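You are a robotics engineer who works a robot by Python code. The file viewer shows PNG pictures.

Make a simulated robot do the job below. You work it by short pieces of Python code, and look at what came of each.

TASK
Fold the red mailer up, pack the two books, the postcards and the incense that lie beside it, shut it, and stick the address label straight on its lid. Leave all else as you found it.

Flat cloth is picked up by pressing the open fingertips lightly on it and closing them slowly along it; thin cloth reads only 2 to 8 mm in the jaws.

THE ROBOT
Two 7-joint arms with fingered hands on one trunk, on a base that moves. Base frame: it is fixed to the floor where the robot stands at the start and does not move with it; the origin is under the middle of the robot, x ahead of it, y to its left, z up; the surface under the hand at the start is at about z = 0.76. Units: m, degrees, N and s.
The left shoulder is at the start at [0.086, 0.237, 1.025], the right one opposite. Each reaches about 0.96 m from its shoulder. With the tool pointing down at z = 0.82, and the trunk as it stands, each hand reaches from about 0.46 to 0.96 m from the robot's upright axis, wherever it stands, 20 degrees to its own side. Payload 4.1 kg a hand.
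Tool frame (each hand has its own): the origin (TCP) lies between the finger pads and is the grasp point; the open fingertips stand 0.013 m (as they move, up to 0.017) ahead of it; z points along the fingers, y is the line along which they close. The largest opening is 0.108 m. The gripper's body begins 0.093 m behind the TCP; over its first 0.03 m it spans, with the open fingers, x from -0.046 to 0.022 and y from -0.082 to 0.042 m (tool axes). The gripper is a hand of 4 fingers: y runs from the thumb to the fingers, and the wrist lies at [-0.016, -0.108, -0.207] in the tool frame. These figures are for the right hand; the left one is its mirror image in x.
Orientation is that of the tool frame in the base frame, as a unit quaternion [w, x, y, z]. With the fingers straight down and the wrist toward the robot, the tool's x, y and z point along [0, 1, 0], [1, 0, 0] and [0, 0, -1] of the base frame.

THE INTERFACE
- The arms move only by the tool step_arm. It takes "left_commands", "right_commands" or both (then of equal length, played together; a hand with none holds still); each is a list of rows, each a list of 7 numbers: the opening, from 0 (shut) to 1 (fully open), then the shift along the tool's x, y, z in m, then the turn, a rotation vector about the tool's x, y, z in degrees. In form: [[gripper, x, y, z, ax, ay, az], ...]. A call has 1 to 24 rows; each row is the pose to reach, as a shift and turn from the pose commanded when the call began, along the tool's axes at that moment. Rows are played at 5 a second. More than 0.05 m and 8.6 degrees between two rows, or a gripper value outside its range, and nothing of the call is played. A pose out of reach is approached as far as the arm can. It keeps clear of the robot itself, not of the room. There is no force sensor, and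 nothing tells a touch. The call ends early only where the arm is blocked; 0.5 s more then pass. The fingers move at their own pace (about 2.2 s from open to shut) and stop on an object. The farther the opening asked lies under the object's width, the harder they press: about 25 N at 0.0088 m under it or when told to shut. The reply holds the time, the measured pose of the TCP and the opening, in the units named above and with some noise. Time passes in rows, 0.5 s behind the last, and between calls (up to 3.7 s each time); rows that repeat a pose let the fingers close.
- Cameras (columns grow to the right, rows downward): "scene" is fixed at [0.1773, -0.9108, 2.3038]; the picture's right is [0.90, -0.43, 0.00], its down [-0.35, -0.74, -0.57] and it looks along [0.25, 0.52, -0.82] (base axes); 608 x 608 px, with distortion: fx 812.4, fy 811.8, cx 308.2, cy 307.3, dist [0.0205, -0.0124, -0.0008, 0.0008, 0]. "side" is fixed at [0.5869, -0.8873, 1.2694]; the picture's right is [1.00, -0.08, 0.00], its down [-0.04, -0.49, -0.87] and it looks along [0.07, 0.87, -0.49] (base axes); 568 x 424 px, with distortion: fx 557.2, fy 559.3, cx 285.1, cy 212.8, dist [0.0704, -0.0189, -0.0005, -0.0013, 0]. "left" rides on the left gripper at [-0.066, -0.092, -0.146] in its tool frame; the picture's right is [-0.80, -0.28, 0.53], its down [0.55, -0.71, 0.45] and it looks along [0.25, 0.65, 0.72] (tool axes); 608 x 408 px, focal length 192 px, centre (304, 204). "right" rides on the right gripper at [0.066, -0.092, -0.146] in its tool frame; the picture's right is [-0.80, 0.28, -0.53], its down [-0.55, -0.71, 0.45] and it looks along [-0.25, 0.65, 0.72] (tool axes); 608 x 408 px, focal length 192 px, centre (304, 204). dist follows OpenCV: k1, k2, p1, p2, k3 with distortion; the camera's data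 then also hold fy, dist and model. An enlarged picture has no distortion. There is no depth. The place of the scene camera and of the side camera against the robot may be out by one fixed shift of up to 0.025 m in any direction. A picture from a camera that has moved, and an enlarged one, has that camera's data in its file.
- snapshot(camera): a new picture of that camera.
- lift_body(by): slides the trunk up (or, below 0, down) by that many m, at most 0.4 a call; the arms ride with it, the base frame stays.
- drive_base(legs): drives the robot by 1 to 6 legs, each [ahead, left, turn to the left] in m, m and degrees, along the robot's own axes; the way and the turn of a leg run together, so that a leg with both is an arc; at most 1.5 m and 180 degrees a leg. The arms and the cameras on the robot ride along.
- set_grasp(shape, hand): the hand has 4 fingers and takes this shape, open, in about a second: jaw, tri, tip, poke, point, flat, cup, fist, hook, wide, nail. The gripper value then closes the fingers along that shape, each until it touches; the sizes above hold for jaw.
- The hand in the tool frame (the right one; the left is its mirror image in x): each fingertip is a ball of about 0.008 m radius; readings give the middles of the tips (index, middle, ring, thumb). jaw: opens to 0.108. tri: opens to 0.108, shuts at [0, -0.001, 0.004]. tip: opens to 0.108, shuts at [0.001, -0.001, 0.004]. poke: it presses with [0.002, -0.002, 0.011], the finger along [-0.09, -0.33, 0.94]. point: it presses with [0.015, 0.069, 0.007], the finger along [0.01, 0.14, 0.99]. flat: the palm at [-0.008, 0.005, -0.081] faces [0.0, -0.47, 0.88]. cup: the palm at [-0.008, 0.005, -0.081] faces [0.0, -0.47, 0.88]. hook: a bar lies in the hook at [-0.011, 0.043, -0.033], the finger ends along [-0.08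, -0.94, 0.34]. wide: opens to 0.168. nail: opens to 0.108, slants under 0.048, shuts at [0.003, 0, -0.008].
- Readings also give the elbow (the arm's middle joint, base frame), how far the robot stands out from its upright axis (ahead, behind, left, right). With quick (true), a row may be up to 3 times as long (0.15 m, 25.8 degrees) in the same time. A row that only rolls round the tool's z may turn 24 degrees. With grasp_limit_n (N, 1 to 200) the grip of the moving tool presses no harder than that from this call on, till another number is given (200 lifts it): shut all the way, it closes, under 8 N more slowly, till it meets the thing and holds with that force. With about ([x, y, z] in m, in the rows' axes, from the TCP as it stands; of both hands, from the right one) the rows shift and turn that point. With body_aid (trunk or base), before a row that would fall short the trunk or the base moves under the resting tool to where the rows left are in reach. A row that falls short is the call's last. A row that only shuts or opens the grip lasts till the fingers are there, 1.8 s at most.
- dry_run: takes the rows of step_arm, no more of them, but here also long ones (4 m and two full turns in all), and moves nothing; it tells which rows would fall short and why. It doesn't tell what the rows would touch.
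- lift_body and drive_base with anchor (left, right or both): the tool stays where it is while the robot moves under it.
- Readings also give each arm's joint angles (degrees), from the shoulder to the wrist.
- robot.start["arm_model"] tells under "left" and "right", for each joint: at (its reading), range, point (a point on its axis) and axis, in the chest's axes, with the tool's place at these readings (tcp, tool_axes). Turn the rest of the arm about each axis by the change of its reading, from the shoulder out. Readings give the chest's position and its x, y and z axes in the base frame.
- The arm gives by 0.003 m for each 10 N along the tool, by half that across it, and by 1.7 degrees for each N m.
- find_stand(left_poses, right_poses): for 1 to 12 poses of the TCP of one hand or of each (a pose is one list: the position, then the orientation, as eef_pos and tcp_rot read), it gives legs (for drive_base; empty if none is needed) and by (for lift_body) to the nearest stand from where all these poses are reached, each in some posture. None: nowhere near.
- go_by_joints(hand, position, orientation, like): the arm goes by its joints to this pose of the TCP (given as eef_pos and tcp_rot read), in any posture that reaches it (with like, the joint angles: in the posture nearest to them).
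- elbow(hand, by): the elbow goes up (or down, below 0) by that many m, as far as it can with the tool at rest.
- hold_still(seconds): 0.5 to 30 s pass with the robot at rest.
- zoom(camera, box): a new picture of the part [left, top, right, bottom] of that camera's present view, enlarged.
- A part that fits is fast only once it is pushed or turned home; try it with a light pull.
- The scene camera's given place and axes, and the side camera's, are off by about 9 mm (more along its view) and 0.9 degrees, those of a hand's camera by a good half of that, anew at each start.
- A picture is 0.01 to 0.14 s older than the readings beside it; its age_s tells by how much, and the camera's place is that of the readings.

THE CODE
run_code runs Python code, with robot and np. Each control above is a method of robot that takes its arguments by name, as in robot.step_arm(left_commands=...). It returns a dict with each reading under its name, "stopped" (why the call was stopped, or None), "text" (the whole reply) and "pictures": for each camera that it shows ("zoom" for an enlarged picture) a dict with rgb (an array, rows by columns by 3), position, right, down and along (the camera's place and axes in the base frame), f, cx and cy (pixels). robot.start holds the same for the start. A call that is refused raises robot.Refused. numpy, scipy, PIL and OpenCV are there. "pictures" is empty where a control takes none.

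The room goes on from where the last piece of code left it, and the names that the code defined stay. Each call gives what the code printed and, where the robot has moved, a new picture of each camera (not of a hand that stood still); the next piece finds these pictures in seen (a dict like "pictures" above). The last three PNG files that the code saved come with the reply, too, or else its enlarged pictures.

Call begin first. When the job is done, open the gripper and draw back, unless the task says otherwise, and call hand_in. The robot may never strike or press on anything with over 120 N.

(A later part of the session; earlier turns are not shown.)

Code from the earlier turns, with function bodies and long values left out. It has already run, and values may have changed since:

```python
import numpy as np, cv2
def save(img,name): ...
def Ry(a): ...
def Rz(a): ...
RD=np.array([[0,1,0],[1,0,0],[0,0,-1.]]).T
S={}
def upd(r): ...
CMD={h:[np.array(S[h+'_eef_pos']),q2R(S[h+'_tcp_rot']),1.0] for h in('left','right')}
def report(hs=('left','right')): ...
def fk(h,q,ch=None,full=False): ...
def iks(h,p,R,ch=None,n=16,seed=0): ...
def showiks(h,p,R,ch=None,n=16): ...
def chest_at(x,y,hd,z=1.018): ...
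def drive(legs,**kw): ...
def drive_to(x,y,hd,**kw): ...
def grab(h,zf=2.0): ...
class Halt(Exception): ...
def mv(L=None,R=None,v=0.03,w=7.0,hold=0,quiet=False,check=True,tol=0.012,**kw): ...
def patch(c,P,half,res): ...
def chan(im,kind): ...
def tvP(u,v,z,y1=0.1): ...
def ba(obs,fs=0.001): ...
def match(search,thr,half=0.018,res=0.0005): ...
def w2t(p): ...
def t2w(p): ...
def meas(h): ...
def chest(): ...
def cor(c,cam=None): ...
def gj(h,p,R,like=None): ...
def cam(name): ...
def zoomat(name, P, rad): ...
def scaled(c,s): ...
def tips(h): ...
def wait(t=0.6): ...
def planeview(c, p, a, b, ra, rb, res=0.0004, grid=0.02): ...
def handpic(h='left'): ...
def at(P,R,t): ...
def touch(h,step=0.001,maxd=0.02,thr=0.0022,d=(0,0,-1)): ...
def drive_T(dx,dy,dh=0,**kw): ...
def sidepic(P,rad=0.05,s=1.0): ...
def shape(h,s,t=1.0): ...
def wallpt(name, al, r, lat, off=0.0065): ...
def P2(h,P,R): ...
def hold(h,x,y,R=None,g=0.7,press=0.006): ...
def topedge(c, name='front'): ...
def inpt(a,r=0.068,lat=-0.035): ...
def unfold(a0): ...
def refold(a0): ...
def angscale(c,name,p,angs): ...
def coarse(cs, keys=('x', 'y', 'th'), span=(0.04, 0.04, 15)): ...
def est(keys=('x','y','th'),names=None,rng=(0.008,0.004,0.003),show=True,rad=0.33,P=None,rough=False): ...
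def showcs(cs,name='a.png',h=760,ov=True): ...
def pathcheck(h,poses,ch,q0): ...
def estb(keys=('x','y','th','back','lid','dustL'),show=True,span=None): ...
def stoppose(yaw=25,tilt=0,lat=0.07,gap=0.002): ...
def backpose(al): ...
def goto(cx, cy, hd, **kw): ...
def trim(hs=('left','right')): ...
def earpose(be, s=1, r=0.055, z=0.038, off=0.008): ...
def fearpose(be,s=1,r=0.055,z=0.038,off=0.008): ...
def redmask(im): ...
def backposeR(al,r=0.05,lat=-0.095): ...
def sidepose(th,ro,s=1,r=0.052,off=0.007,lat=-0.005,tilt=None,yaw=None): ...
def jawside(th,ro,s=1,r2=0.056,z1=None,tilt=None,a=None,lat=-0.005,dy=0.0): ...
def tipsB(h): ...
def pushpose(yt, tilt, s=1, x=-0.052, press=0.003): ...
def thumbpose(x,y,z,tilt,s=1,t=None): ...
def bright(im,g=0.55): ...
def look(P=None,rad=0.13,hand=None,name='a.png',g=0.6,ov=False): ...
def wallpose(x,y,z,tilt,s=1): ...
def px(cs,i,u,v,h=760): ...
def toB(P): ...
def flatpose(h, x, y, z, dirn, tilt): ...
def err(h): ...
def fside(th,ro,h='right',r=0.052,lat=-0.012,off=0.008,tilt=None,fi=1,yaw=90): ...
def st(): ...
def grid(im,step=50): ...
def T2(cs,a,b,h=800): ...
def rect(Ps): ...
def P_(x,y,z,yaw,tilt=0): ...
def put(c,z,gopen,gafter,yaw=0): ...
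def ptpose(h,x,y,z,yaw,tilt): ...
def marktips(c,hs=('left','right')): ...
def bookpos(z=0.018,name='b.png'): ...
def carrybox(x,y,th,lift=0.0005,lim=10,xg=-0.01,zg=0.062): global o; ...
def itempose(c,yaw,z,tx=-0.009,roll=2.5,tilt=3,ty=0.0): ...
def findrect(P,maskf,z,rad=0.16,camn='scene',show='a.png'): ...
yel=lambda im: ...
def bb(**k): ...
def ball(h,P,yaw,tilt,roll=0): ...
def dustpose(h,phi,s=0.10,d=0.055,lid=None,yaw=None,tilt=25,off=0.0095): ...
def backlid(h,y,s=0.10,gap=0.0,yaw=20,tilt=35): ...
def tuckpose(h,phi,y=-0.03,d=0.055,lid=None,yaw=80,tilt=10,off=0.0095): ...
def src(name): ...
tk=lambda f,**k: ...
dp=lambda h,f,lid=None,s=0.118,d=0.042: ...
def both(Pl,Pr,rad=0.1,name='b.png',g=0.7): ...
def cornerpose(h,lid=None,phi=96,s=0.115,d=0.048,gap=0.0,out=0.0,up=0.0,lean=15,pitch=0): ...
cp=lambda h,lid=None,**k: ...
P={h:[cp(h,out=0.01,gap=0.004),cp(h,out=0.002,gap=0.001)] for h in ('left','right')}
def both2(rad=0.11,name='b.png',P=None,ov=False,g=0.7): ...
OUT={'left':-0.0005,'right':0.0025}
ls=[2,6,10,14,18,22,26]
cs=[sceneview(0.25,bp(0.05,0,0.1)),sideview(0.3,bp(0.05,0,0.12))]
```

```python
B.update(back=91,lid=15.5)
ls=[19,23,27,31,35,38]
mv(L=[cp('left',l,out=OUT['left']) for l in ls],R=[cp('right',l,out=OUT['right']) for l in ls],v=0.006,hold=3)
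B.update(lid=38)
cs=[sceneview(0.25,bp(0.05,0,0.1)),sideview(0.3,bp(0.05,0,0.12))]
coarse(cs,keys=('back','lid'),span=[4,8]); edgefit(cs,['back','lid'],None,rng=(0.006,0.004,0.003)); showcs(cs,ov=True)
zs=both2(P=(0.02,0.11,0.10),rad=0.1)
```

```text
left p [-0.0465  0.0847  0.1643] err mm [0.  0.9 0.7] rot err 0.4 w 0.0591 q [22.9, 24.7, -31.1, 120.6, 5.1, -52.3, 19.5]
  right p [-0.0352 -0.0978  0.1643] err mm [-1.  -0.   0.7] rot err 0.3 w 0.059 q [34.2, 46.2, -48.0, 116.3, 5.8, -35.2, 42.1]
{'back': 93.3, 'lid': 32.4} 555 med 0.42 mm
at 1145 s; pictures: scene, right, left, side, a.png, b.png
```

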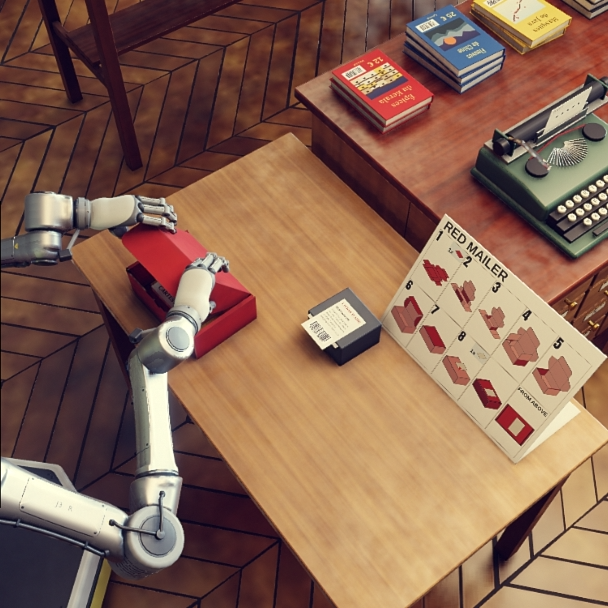

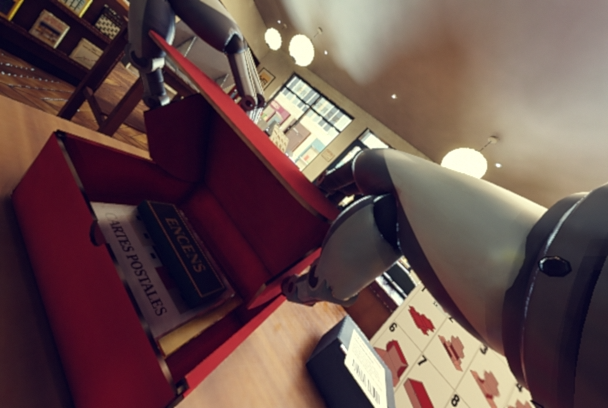

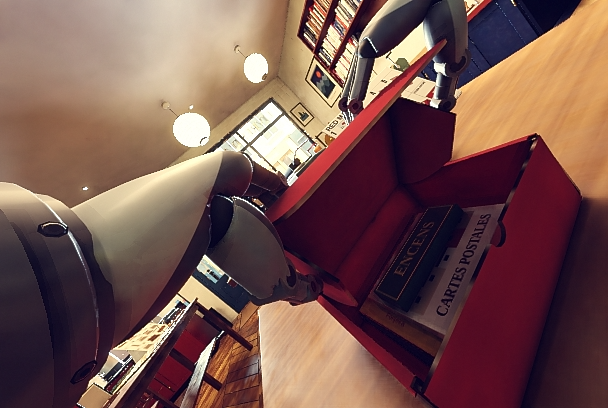

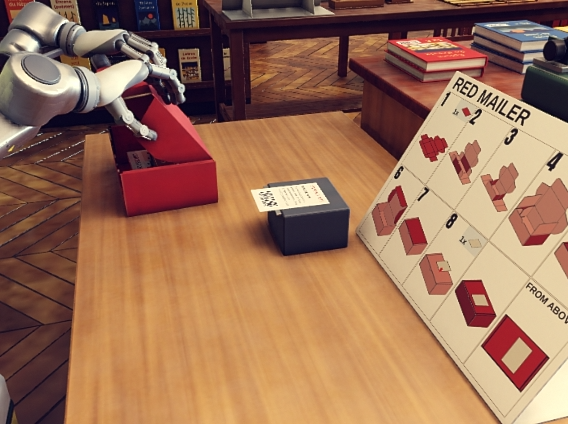

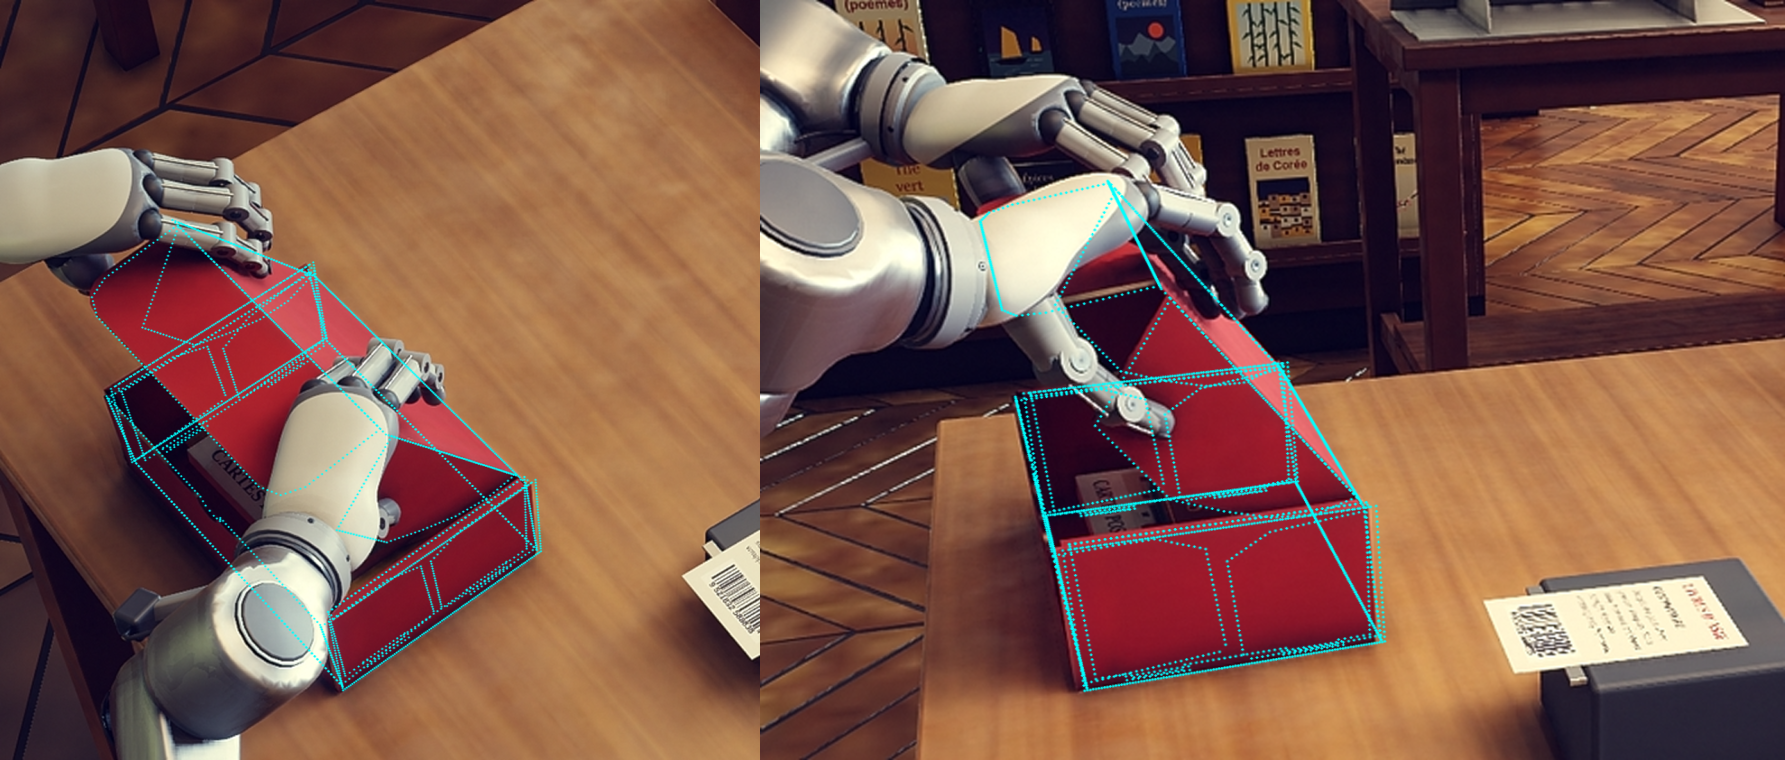

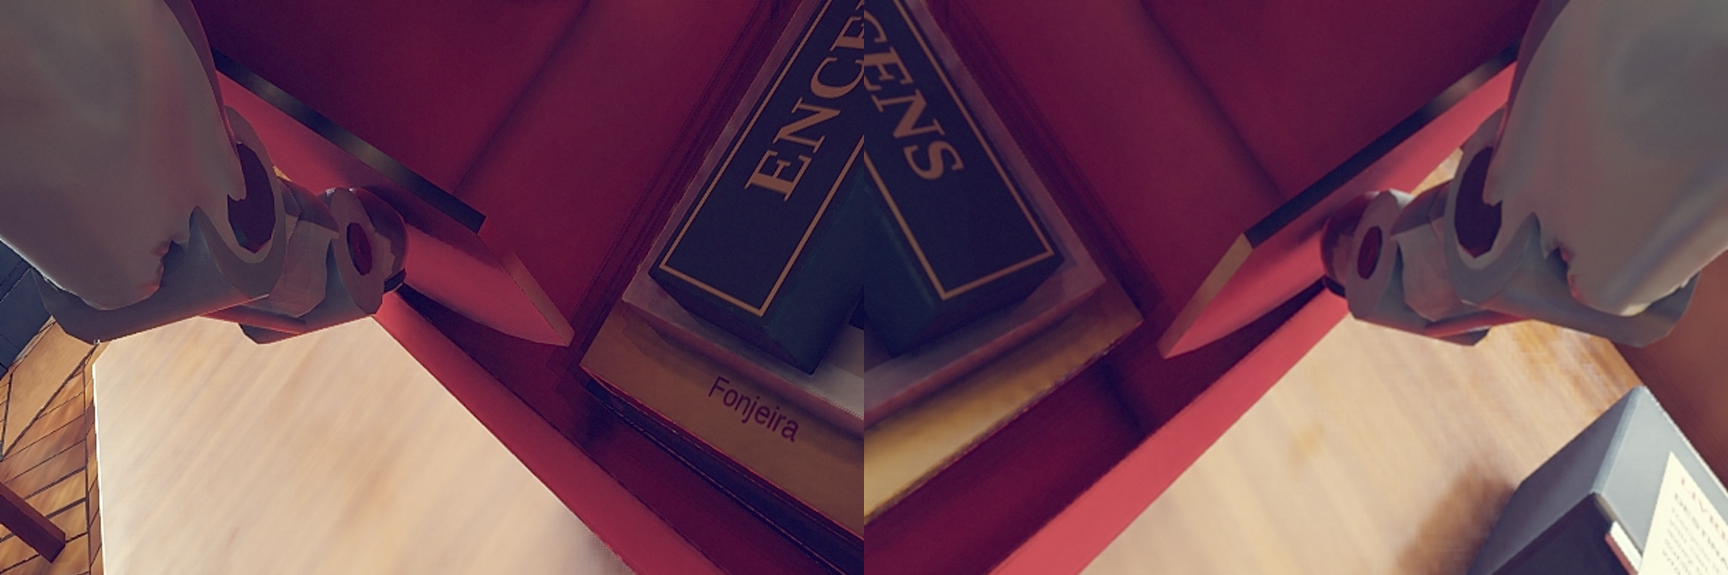

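```python
B.update(x=-0.038,back=91,lid=35)
edgefit(cs,['x','y','th','back','lid'],None,rng=(0.005,0.004,0.003))
print({k:round(B[k],4) for k in ('x','y','th','back','lid')})
Rl,tl=panT('lid',None)
for h in ('left','right'):
    print(h,np.round((tips(h)-tl)@Rl-[0.1645,0,0],4).tolist())
```

```text
{'x': -0.0378, 'y': -0.0058, 'th': 3.8, 'back': 90.0, 'lid': 35.8} 666 med 0.38 mm
{'x': -0.0378, 'y': -0.0058, 'th': 3.8413, 'back': 89.9762, 'lid': 35.7653}
left [[0.1173, 0.064, -0.0048], [0.1146, 0.0789, -0.0161], [0.1149, 0.0938, -0.0255], [0.1049, 0.1132, 0.0511]]
right [[0.1167, -0.0643, -0.0038], [0.1138, -0.0803, -0.0139], [0.115, -0.0948, -0.0251], [0.1055, -0.1145, 0.0521]]
at 1145 s; pictures: none, as the robot has not moved
```

```python
OUT={'left':0.0005,'right':0.0025}
ls=[40,44,48,52,55]
mv(L=[cp('left',l,out=OUT['left']) for l in ls],R=[cp('right',l,out=OUT['right']) for l in ls],v=0.005,hold=3)
B.update(lid=54)
cs=[sceneview(0.25,bp(0.02,0,0.1)),sideview(0.3,bp(0.02,0,0.1))]
coarse(cs,keys=('x','back','lid'),span=[0.006,4,6]); edgefit(cs,['x','y','th','back','lid'],None,rng=(0.006,0.004,0.003)); showcs(cs,ov=False)
zs=both2(P=(0.0,0.11,0.09),rad=0.1)
```

```text
left p [-0.0677  0.0827  0.1376] err mm [ 0.6 -0.2  1.1] rot err 0.3 w 0.0594 q [10.4, 18.0, -30.5, 116.7, -12.3, -29.4, 13.2]
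  right p [-0.057  -0.1003  0.1382] err mm [-1.  -0.6  1.7] rot err 0.5 w 0.0602 q [17.8, 34.7, -38.3, 112.0, -16.3, -19.4, 35.2]
{'x': -0.0395, 'y': -0.0064, 'th': 3.5, 'back': 89.7, 'lid': 52.8} 646 med 0.23 mm
at 1149 s; pictures: scene, right, left, side, a.png, b.png
```

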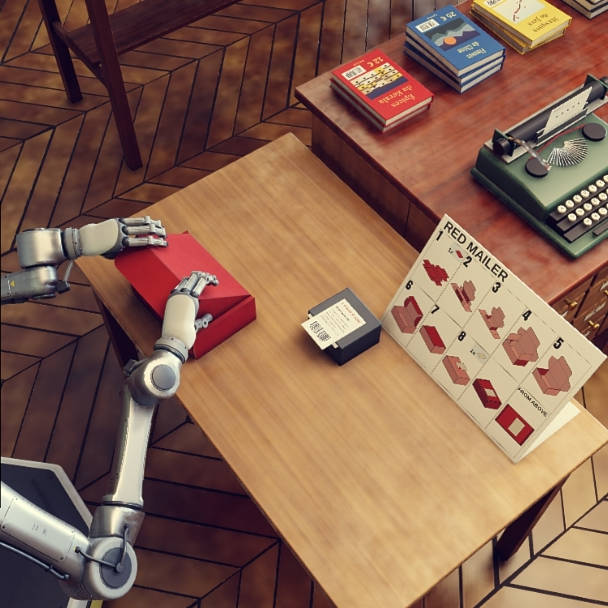

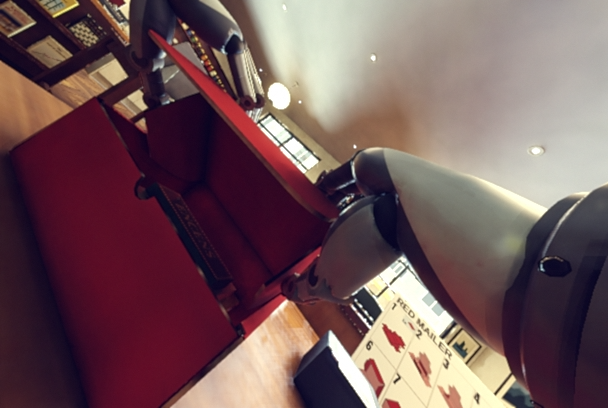

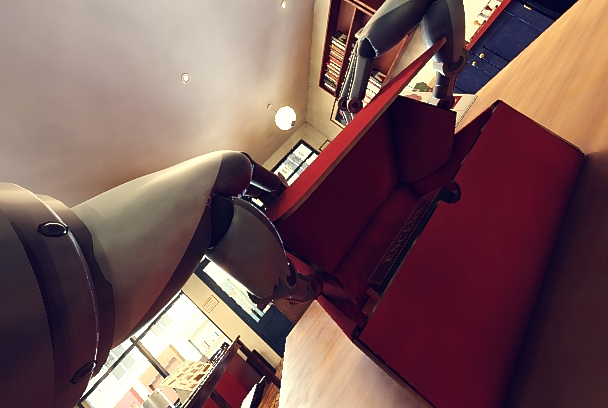

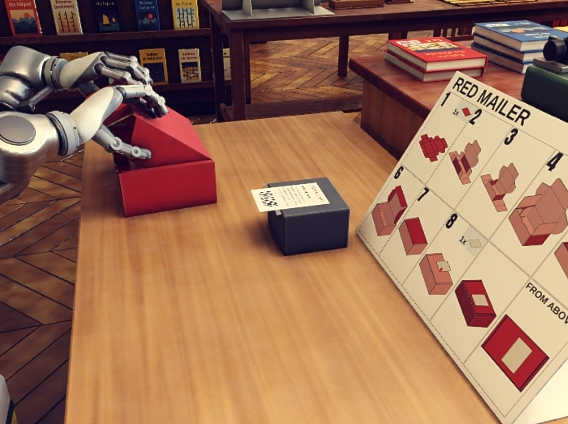

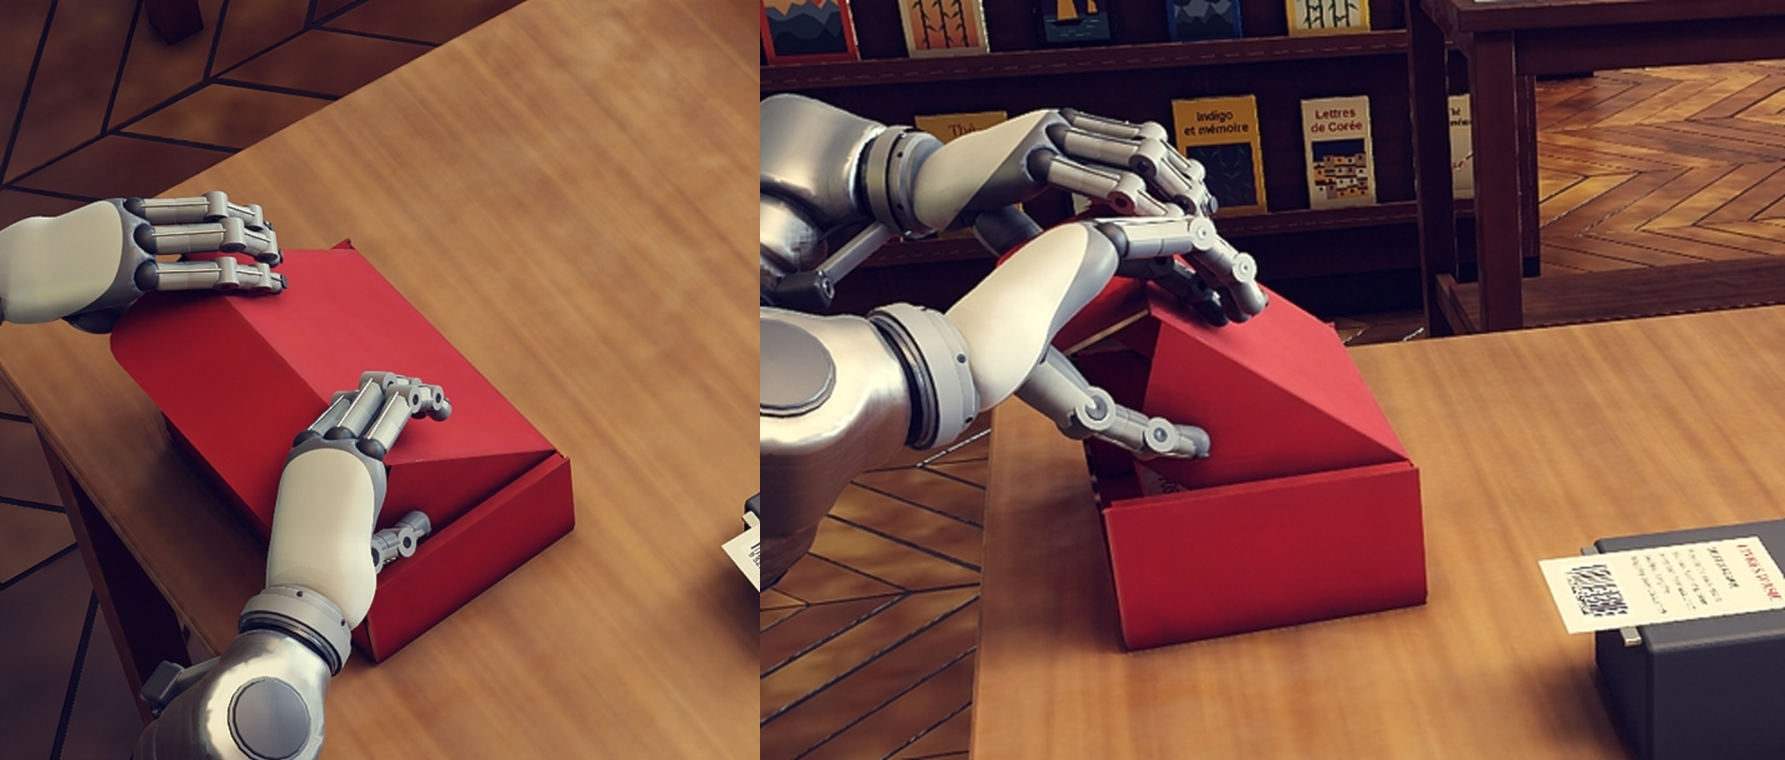

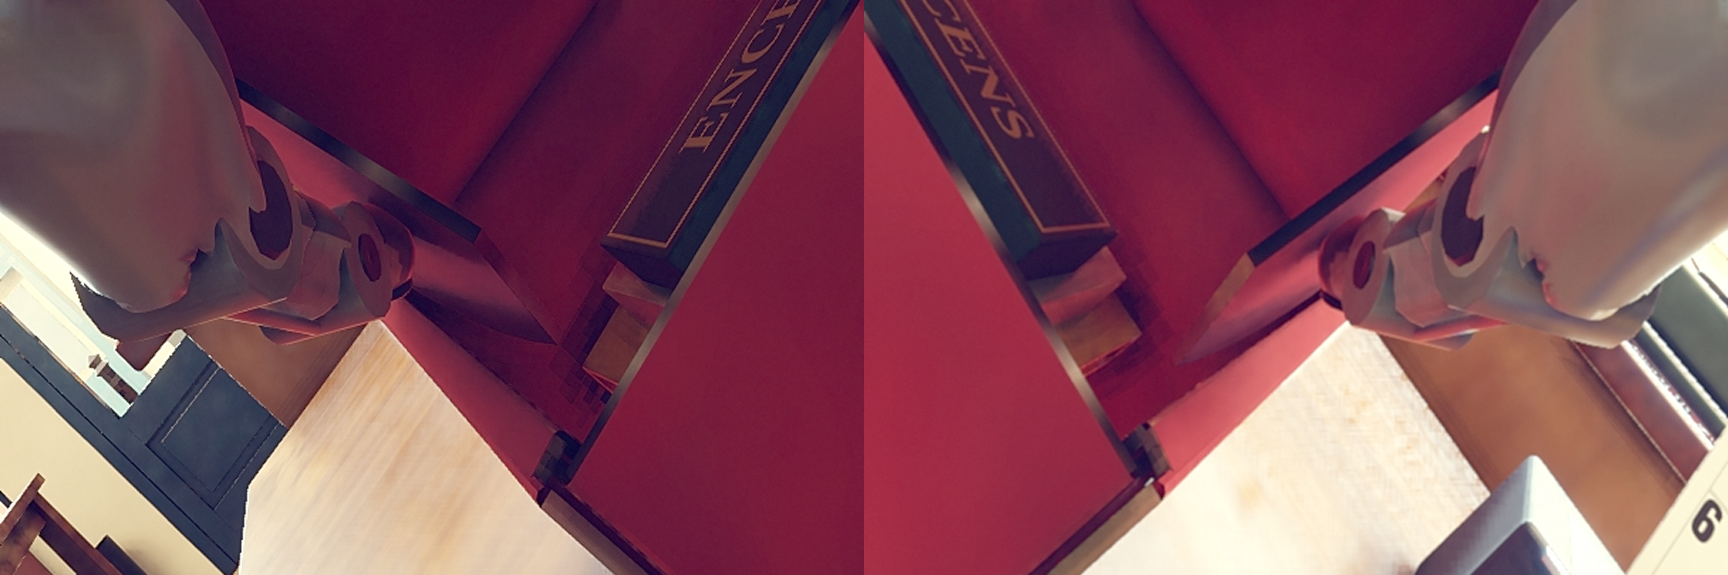

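```python
mv(L=[cp('left',56,out=0.016)],R=[cp('right',56,out=0.018)],v=0.005,hold=2)
zs=both2(P=(0.0,0.11,0.09),rad=0.1)
p,R=cp('right',56,out=0.07,gap=0.012)
mv(R=[cp('right',56,out=0.022,gap=0.008),(p,R)],v=0.01,quiet=True)
mv(R=[(p+[0,-0.06,0.06],Rz(20)@R),(np.array([-0.07,-0.27,0.27]),Rz(70)@Ry(-15)@RD)],v=0.02)
shape('right','point')
B.update(lid=53,dustL=89,dustR=89)
cs=[sceneview(0.25,bp(0.02,0,0.1)),sideview(0.3,bp(0.02,0,0.1))]
coarse(cs,keys=('x','lid','tuck','front'),span=[0.004,6,6,4]); edgefit(cs,['x','y','th','back','lid','tuck','front'],None,rng=(0.006,0.004,0.003)); showcs(cs,ov=False)
```

```text
left p [-0.0714  0.0967  0.1367] err mm [-0.8 -1.2  1.6] rot err 0.5 w 0.0598 q [9.3, 20.0, -29.5, 117.1, -11.1, -26.7, 13.3]
  right p [-0.0585 -0.117   0.1372] err mm [-0.9 -1.2  2.1] rot err 0.3 w 0.0589 q [16.2, 35.3, -36.6, 112.0, -16.8, -17.4, 34.8]
  right p [-0.0705 -0.272   0.2721] err mm [-0.5 -2.   2.1] rot err 0.4 w 0.059 q [86.9, 80.5, -99.3, 89.7, -19.8, 44.9, 99.8]
right point None 0.1038 [[0.0152, 0.067, -0.0016], [-0.0109, -0.0064, -0.0623], [-0.0275, -0.0114, -0.0679], [0.0107, 0.0334, -0.0292]]
{'x': -0.0415, 'y': -0.0064, 'th': 3.4, 'back': 88.5, 'lid': 54.3, 'tuck': 55.5, 'front': 87.8} 755 med 0.30 mm
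at 1157 s; pictures: scene, right, left, side, b.png, a.png
```

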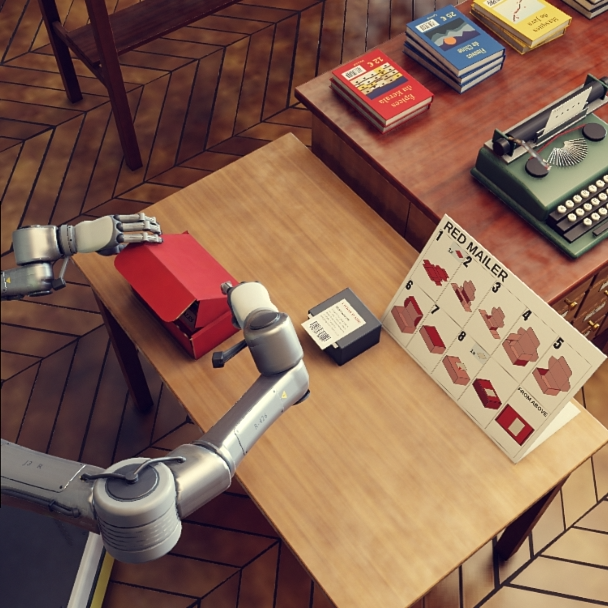

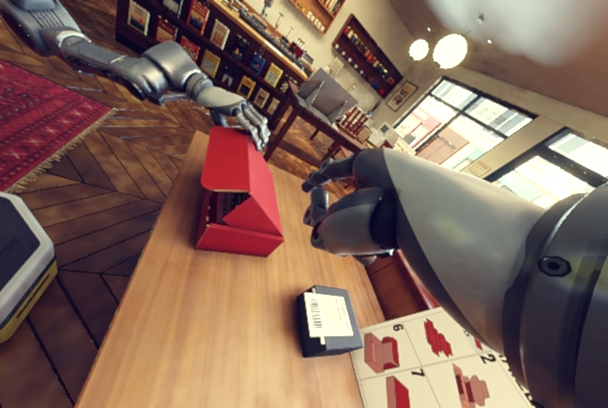

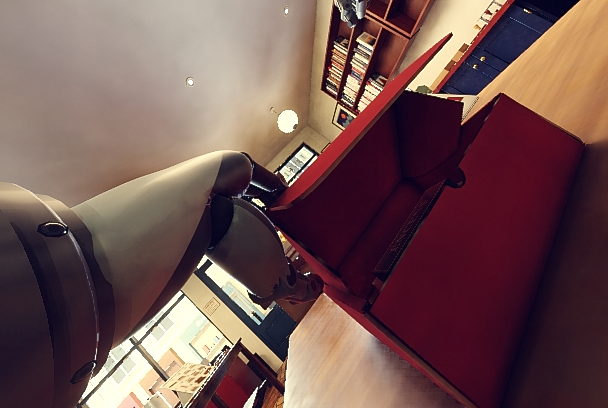

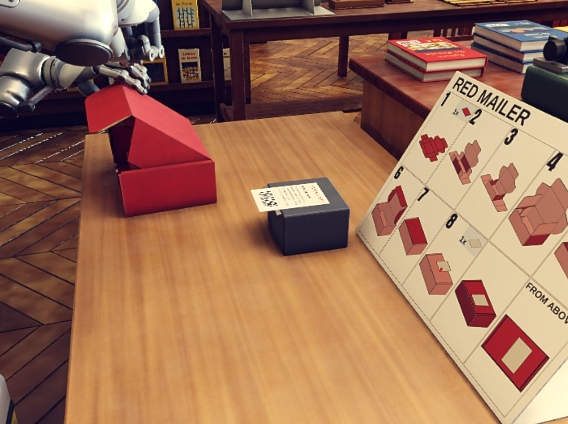

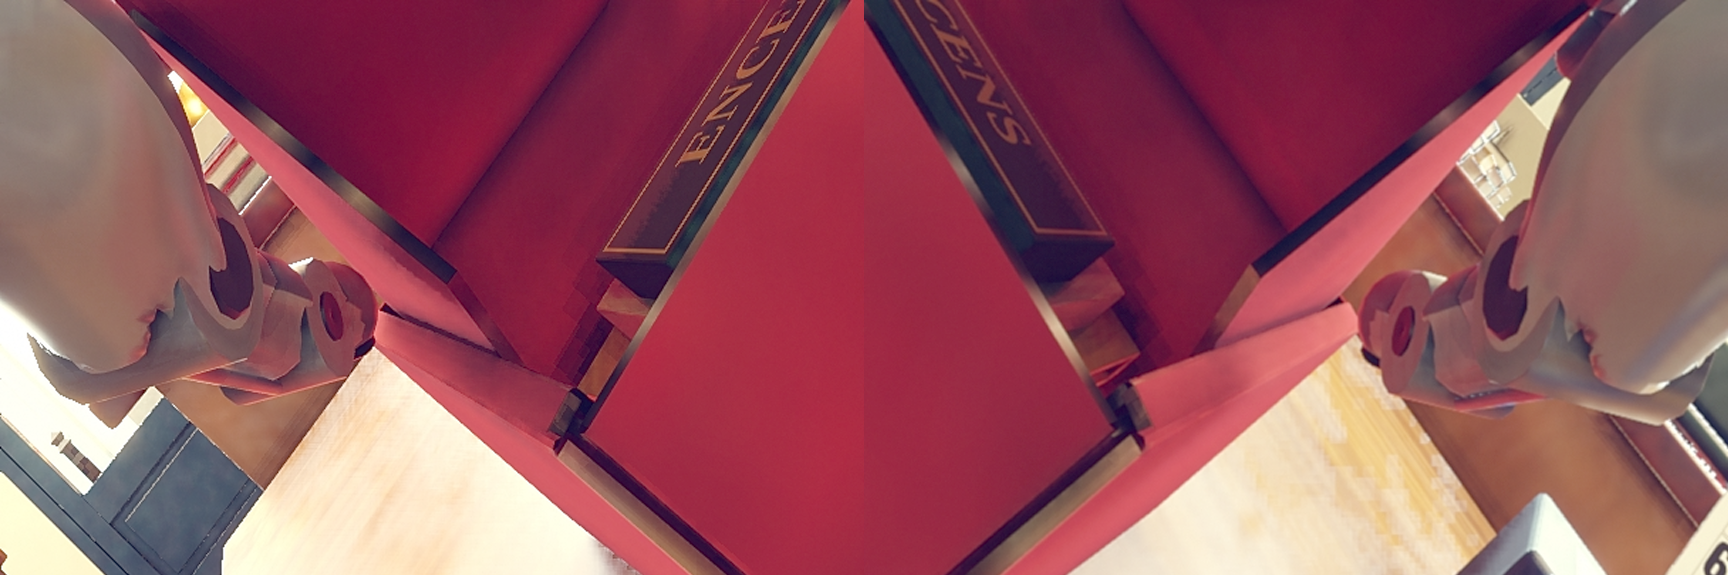

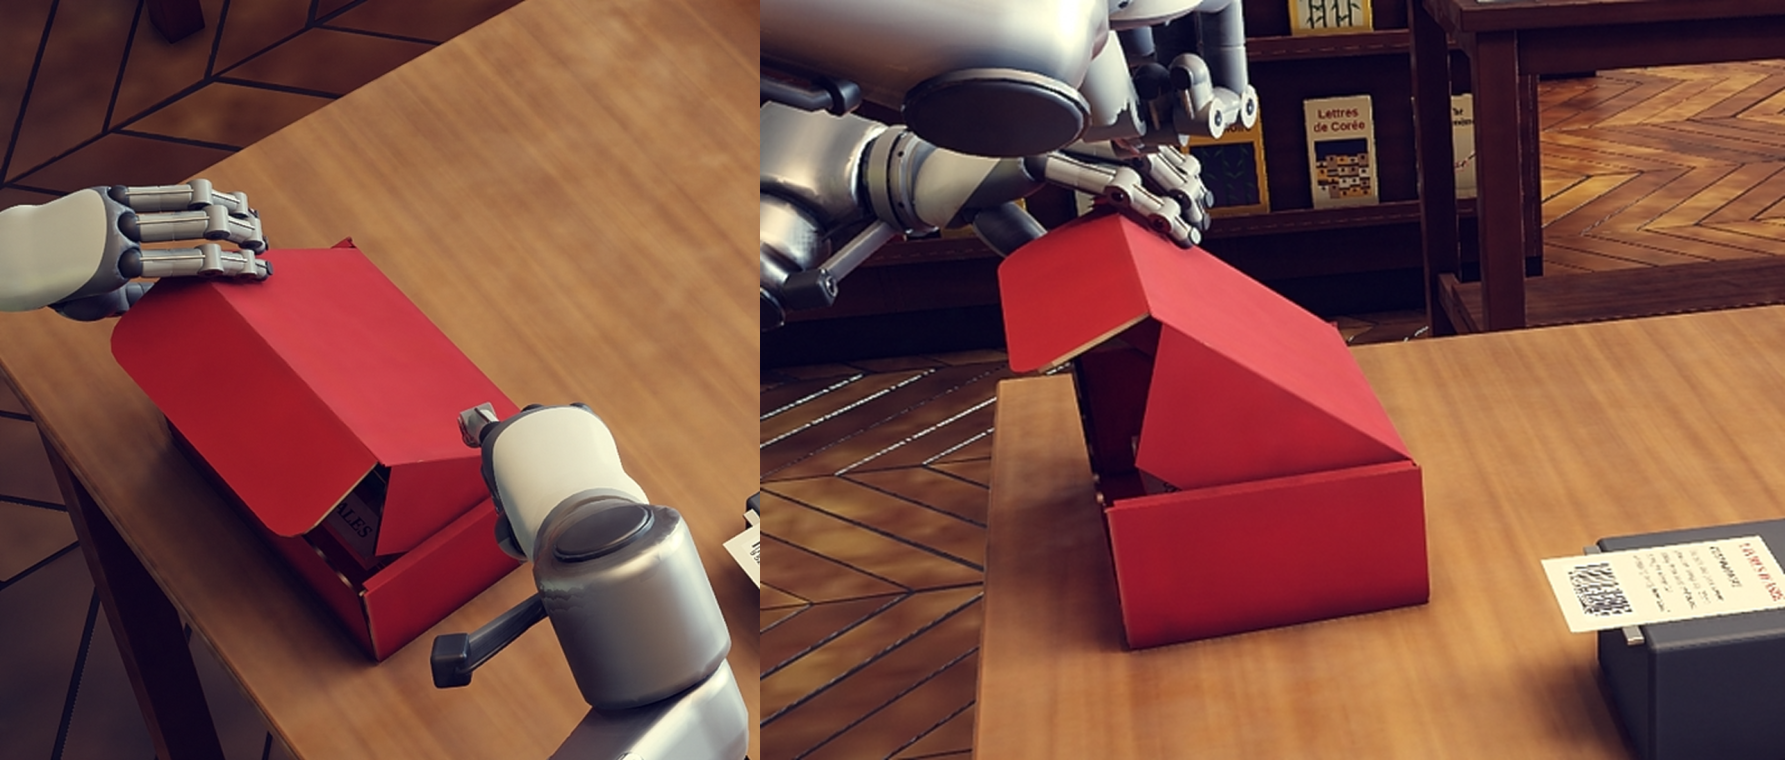

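```python
print(src('gj')[1])
B.update(x=-0.040,back=89.7,lid=53.3,tuck=56,front=86)
RL0=CMD['left'][1].copy(); TiL=np.array([-0.0085,0.0375,-0.002])
Rl,tl=panT('lid',None); locL=Rl.T@(CMD['left'][0]+RL0@TiL-tl); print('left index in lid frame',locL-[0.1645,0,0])
def lidL(l,y=0.092): return (pp('lid',[locL[0],y,locL[2]],bb(lid=l))-RL0@TiL,RL0)
mv(L=[lidL(53.3),lidL(57)],R=[(np.array([-0.14,-0.42,0.34]),Rz(50)@Ry(-15)@RD)],v=0.02)
shape('right','jaw')
o_=showiks('right',np.array([-0.14,-0.40,0.36]),Rz(35)@Ry(-15)@RD)
```

```text
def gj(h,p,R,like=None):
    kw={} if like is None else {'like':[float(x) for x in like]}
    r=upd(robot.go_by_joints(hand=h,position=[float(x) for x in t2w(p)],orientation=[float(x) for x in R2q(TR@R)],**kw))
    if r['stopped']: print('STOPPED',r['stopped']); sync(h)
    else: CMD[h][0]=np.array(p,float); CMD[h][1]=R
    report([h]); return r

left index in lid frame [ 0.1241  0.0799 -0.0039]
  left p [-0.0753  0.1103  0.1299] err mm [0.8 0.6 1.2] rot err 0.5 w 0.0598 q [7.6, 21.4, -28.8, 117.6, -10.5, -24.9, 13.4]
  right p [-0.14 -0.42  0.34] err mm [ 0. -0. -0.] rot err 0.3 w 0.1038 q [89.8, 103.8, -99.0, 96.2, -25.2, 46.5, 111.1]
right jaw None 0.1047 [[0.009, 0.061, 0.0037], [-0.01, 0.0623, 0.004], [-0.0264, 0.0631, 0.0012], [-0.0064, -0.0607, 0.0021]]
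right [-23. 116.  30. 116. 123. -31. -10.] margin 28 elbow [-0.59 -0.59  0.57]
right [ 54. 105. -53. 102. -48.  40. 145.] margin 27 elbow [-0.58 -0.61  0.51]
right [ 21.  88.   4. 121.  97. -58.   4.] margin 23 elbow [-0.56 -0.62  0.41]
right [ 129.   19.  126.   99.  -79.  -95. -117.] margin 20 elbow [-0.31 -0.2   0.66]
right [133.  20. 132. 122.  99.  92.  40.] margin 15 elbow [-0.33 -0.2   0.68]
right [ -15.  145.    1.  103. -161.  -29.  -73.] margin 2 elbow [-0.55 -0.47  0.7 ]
at 1162 s; pictures: scene, right, left, side
```

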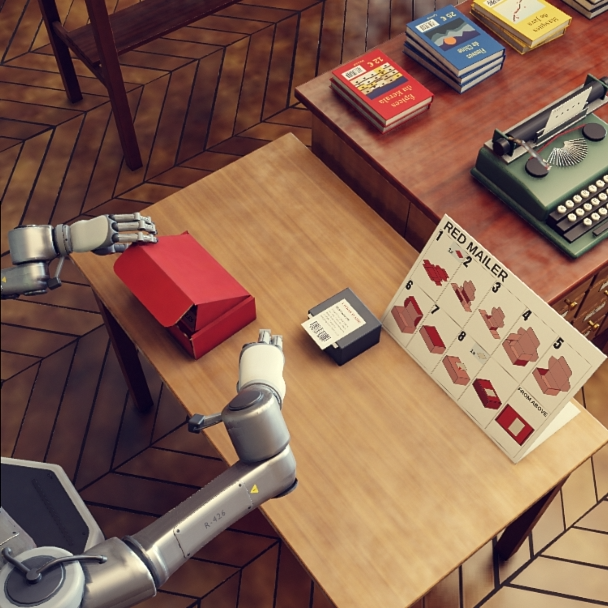

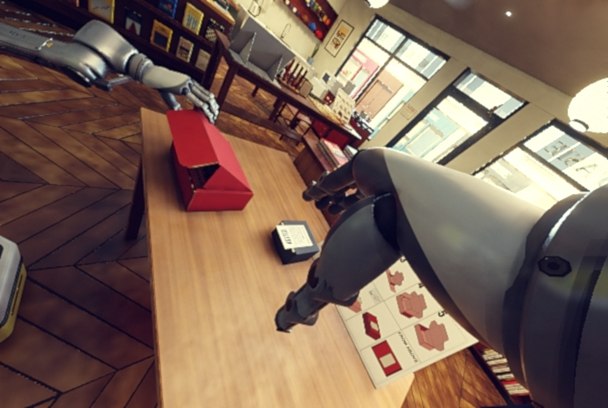

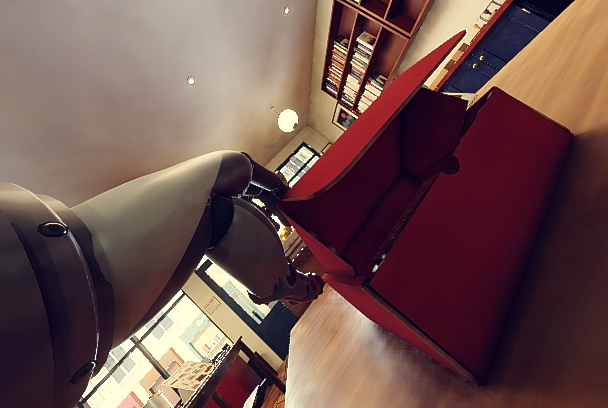

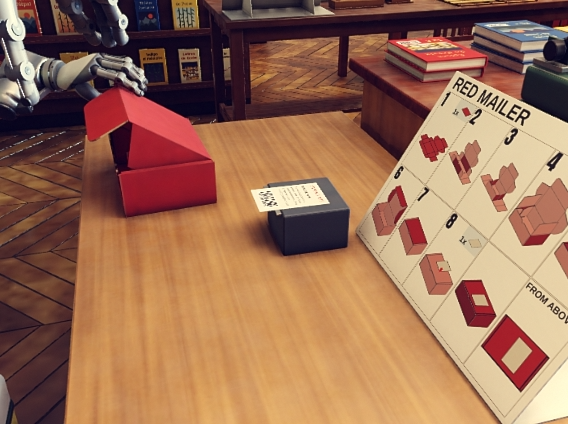

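```python
B['lid']=57
TT=np.array([-0.007,-0.0615,-0.004])
def thumbpose(phi,lid=None,d=0.045,y=-0.03,yaw=15,tilt=15,off=0.0095):
    b=bb(tuck=phi)
    if lid is not None: b['lid']=lid
    R=bR(Rz(yaw)@Ry(-tilt)@RD); return (pp('tuck',[0.324+d,y,-off],b)-R@TT,R)
p,R=thumbpose(45)
PR=[(np.array([-0.12,-0.25,0.32]),Rz(25)@Ry(-15)@RD),(p+[0,-0.03,0.09],R),(p,R)]+[thumbpose(f) for f in (70,90,104)]+[thumbpose(104,70,0.033)]
print(pathcheck('right',PR,chest(),S['right_joint angles'])); print(pathcheck('right',PR,chest(),[21,88,4,121,97,-58,4]))
print([np.round(q[0],3).tolist() for q in PR])
qa=np.array(S['right_joint angles']); qb=np.array([21,88,4,121,97,-58,4.])
for t in np.linspace(0,1,7): print(np.round(fk('right',qa+(qb-qa)*t,chest())[0],3),end=' ')
```

```text
([-1, 16, 21, 23, 26, 28, 29], array([ 57.,  38., -72., 115.,  15., -71.,  76.]))
([8, 16, 21, 23, 26, 28, 29], array([ 57.,  38., -72., 115.,  15., -71.,  76.]))
[[-0.12, -0.25, 0.32], [-0.08, -0.046, 0.274], [-0.08, -0.016, 0.184], [-0.076, -0.016, 0.164], [-0.067, -0.016, 0.151], [-0.058, -0.015, 0.144], [-0.064, -0.015, 0.12]]
[-0.142 -0.421  0.343] [-0.073 -0.377  0.434] [-0.028 -0.376  0.498] [-0.006 -0.4    0.511] [-0.013 -0.419  0.475] [-0.057 -0.417  0.416] [-0.139 -0.398  0.365]
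at 1162 s; pictures: none, as the robot has not moved
```

```python
gj('right',np.array([-0.07,-0.38,0.36]),Rz(35)@Ry(-15)@RD,like=[35,65,-15,115,80,-70,10])
wait(0.5); trim(['right'])
p,R=thumbpose(42)
mv(R=[(np.array([-0.04,-0.22,0.31]),Rz(25)@Ry(-15)@RD),(p+[0.01,-0.02,0.07],R),(p,R)],v=0.02,hold=3)
report(['left'])
cs=[sceneview(0.25,bp(0.0,0,0.1)),sideview(0.3,bp(0.0,0,0.1))]
coarse(cs,keys=('lid','tuck'),span=[5,6]); edgefit(cs,['x','back','lid','tuck'],None,rng=(0.005,0.004,0.003)); showcs(cs,ov=True)
```

```text
right p [-0.0687 -0.3795  0.3589] err mm [ 1.3  0.5 -1.1] rot err 0.2 w 0.1047 q [42.0, 82.8, -17.3, 112.5, 92.9, -58.6, 4.6]
  right p [-0.0788 -0.0173  0.188 ] err mm [ 1.4 -0.8  1.8] rot err 0.2 w 0.1047 q [53.4, 34.7, -56.9, 122.4, 19.0, -84.0, 64.5]
  left p [-0.0769  0.1101  0.1289] err mm [-0.7  0.4  0.2] rot err 0.4 w 0.0593 q [7.6, 21.7, -29.1, 117.5, -11.1, -24.8, 14.1]
{'x': -0.0415, 'back': 88.5, 'lid': 58.6, 'tuck': 56.1} 654 med 0.26 mm
at 1173 s; pictures: scene, right, side, a.png
```

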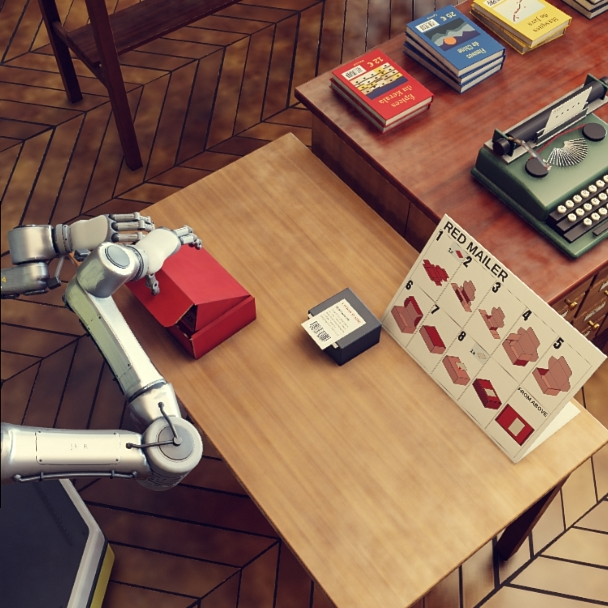

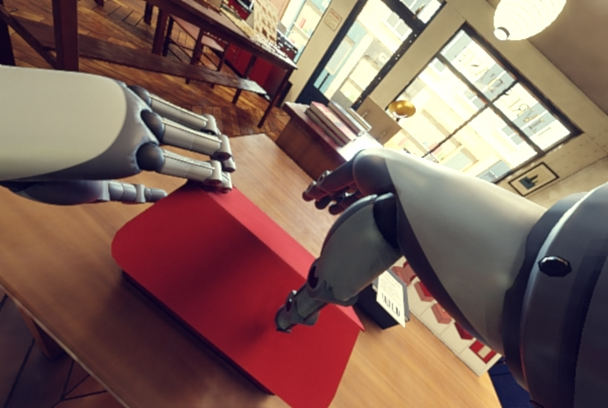

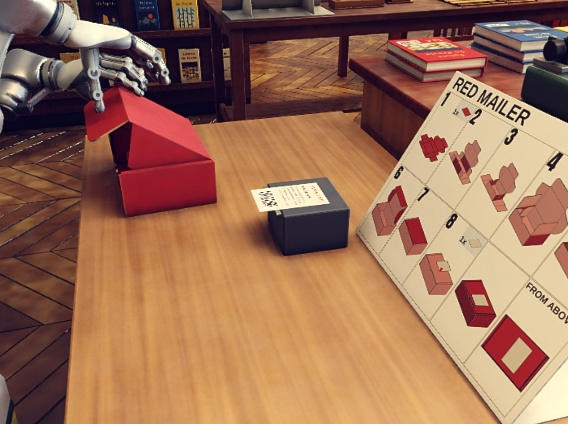

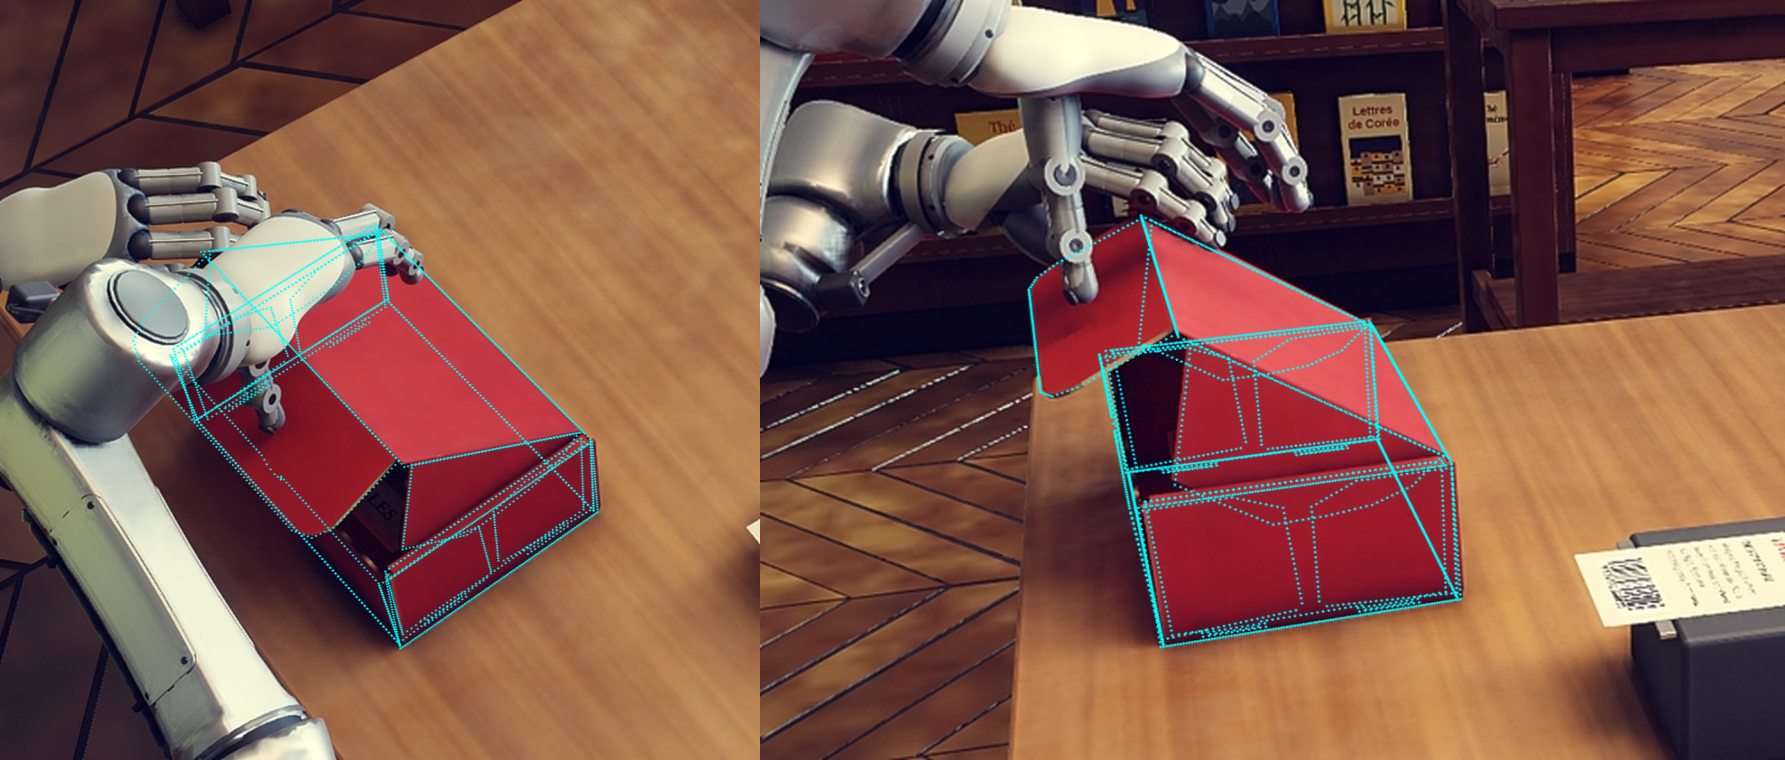

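```python
B.update(x=-0.0405,back=89.3,lid=57.8)
mv(R=[thumbpose(f,d=0.058) for f in range(46,92,6)],v=0.006,hold=3)
B['tuck']=88
cs=[sceneview(0.25,bp(0.0,0,0.1)),sideview(0.3,bp(0.0,0,0.1))]
coarse(cs,keys=('x','lid','tuck'),span=[0.008,5,8]); edgefit(cs,['x','y','th','lid','tuck'],None,rng=(0.005,0.004,0.003)); showcs(cs,ov=True)
save(bright(scaled(cam('left'),2.2)['rgb'],0.7),'b.png')
```

```text
right p [-0.0768 -0.0155  0.1423] err mm [-1.1  0.6  1.7] rot err 0.1 w 0.1012 q [50.0, 33.9, -59.7, 118.9, 14.5, -79.4, 64.7]
{'x': -0.0395, 'y': -0.0061, 'th': 3.4, 'lid': 57.1, 'tuck': 86.5} 672 med 0.20 mm
at 1179 s; pictures: scene, right, side, a.png, b.png
```

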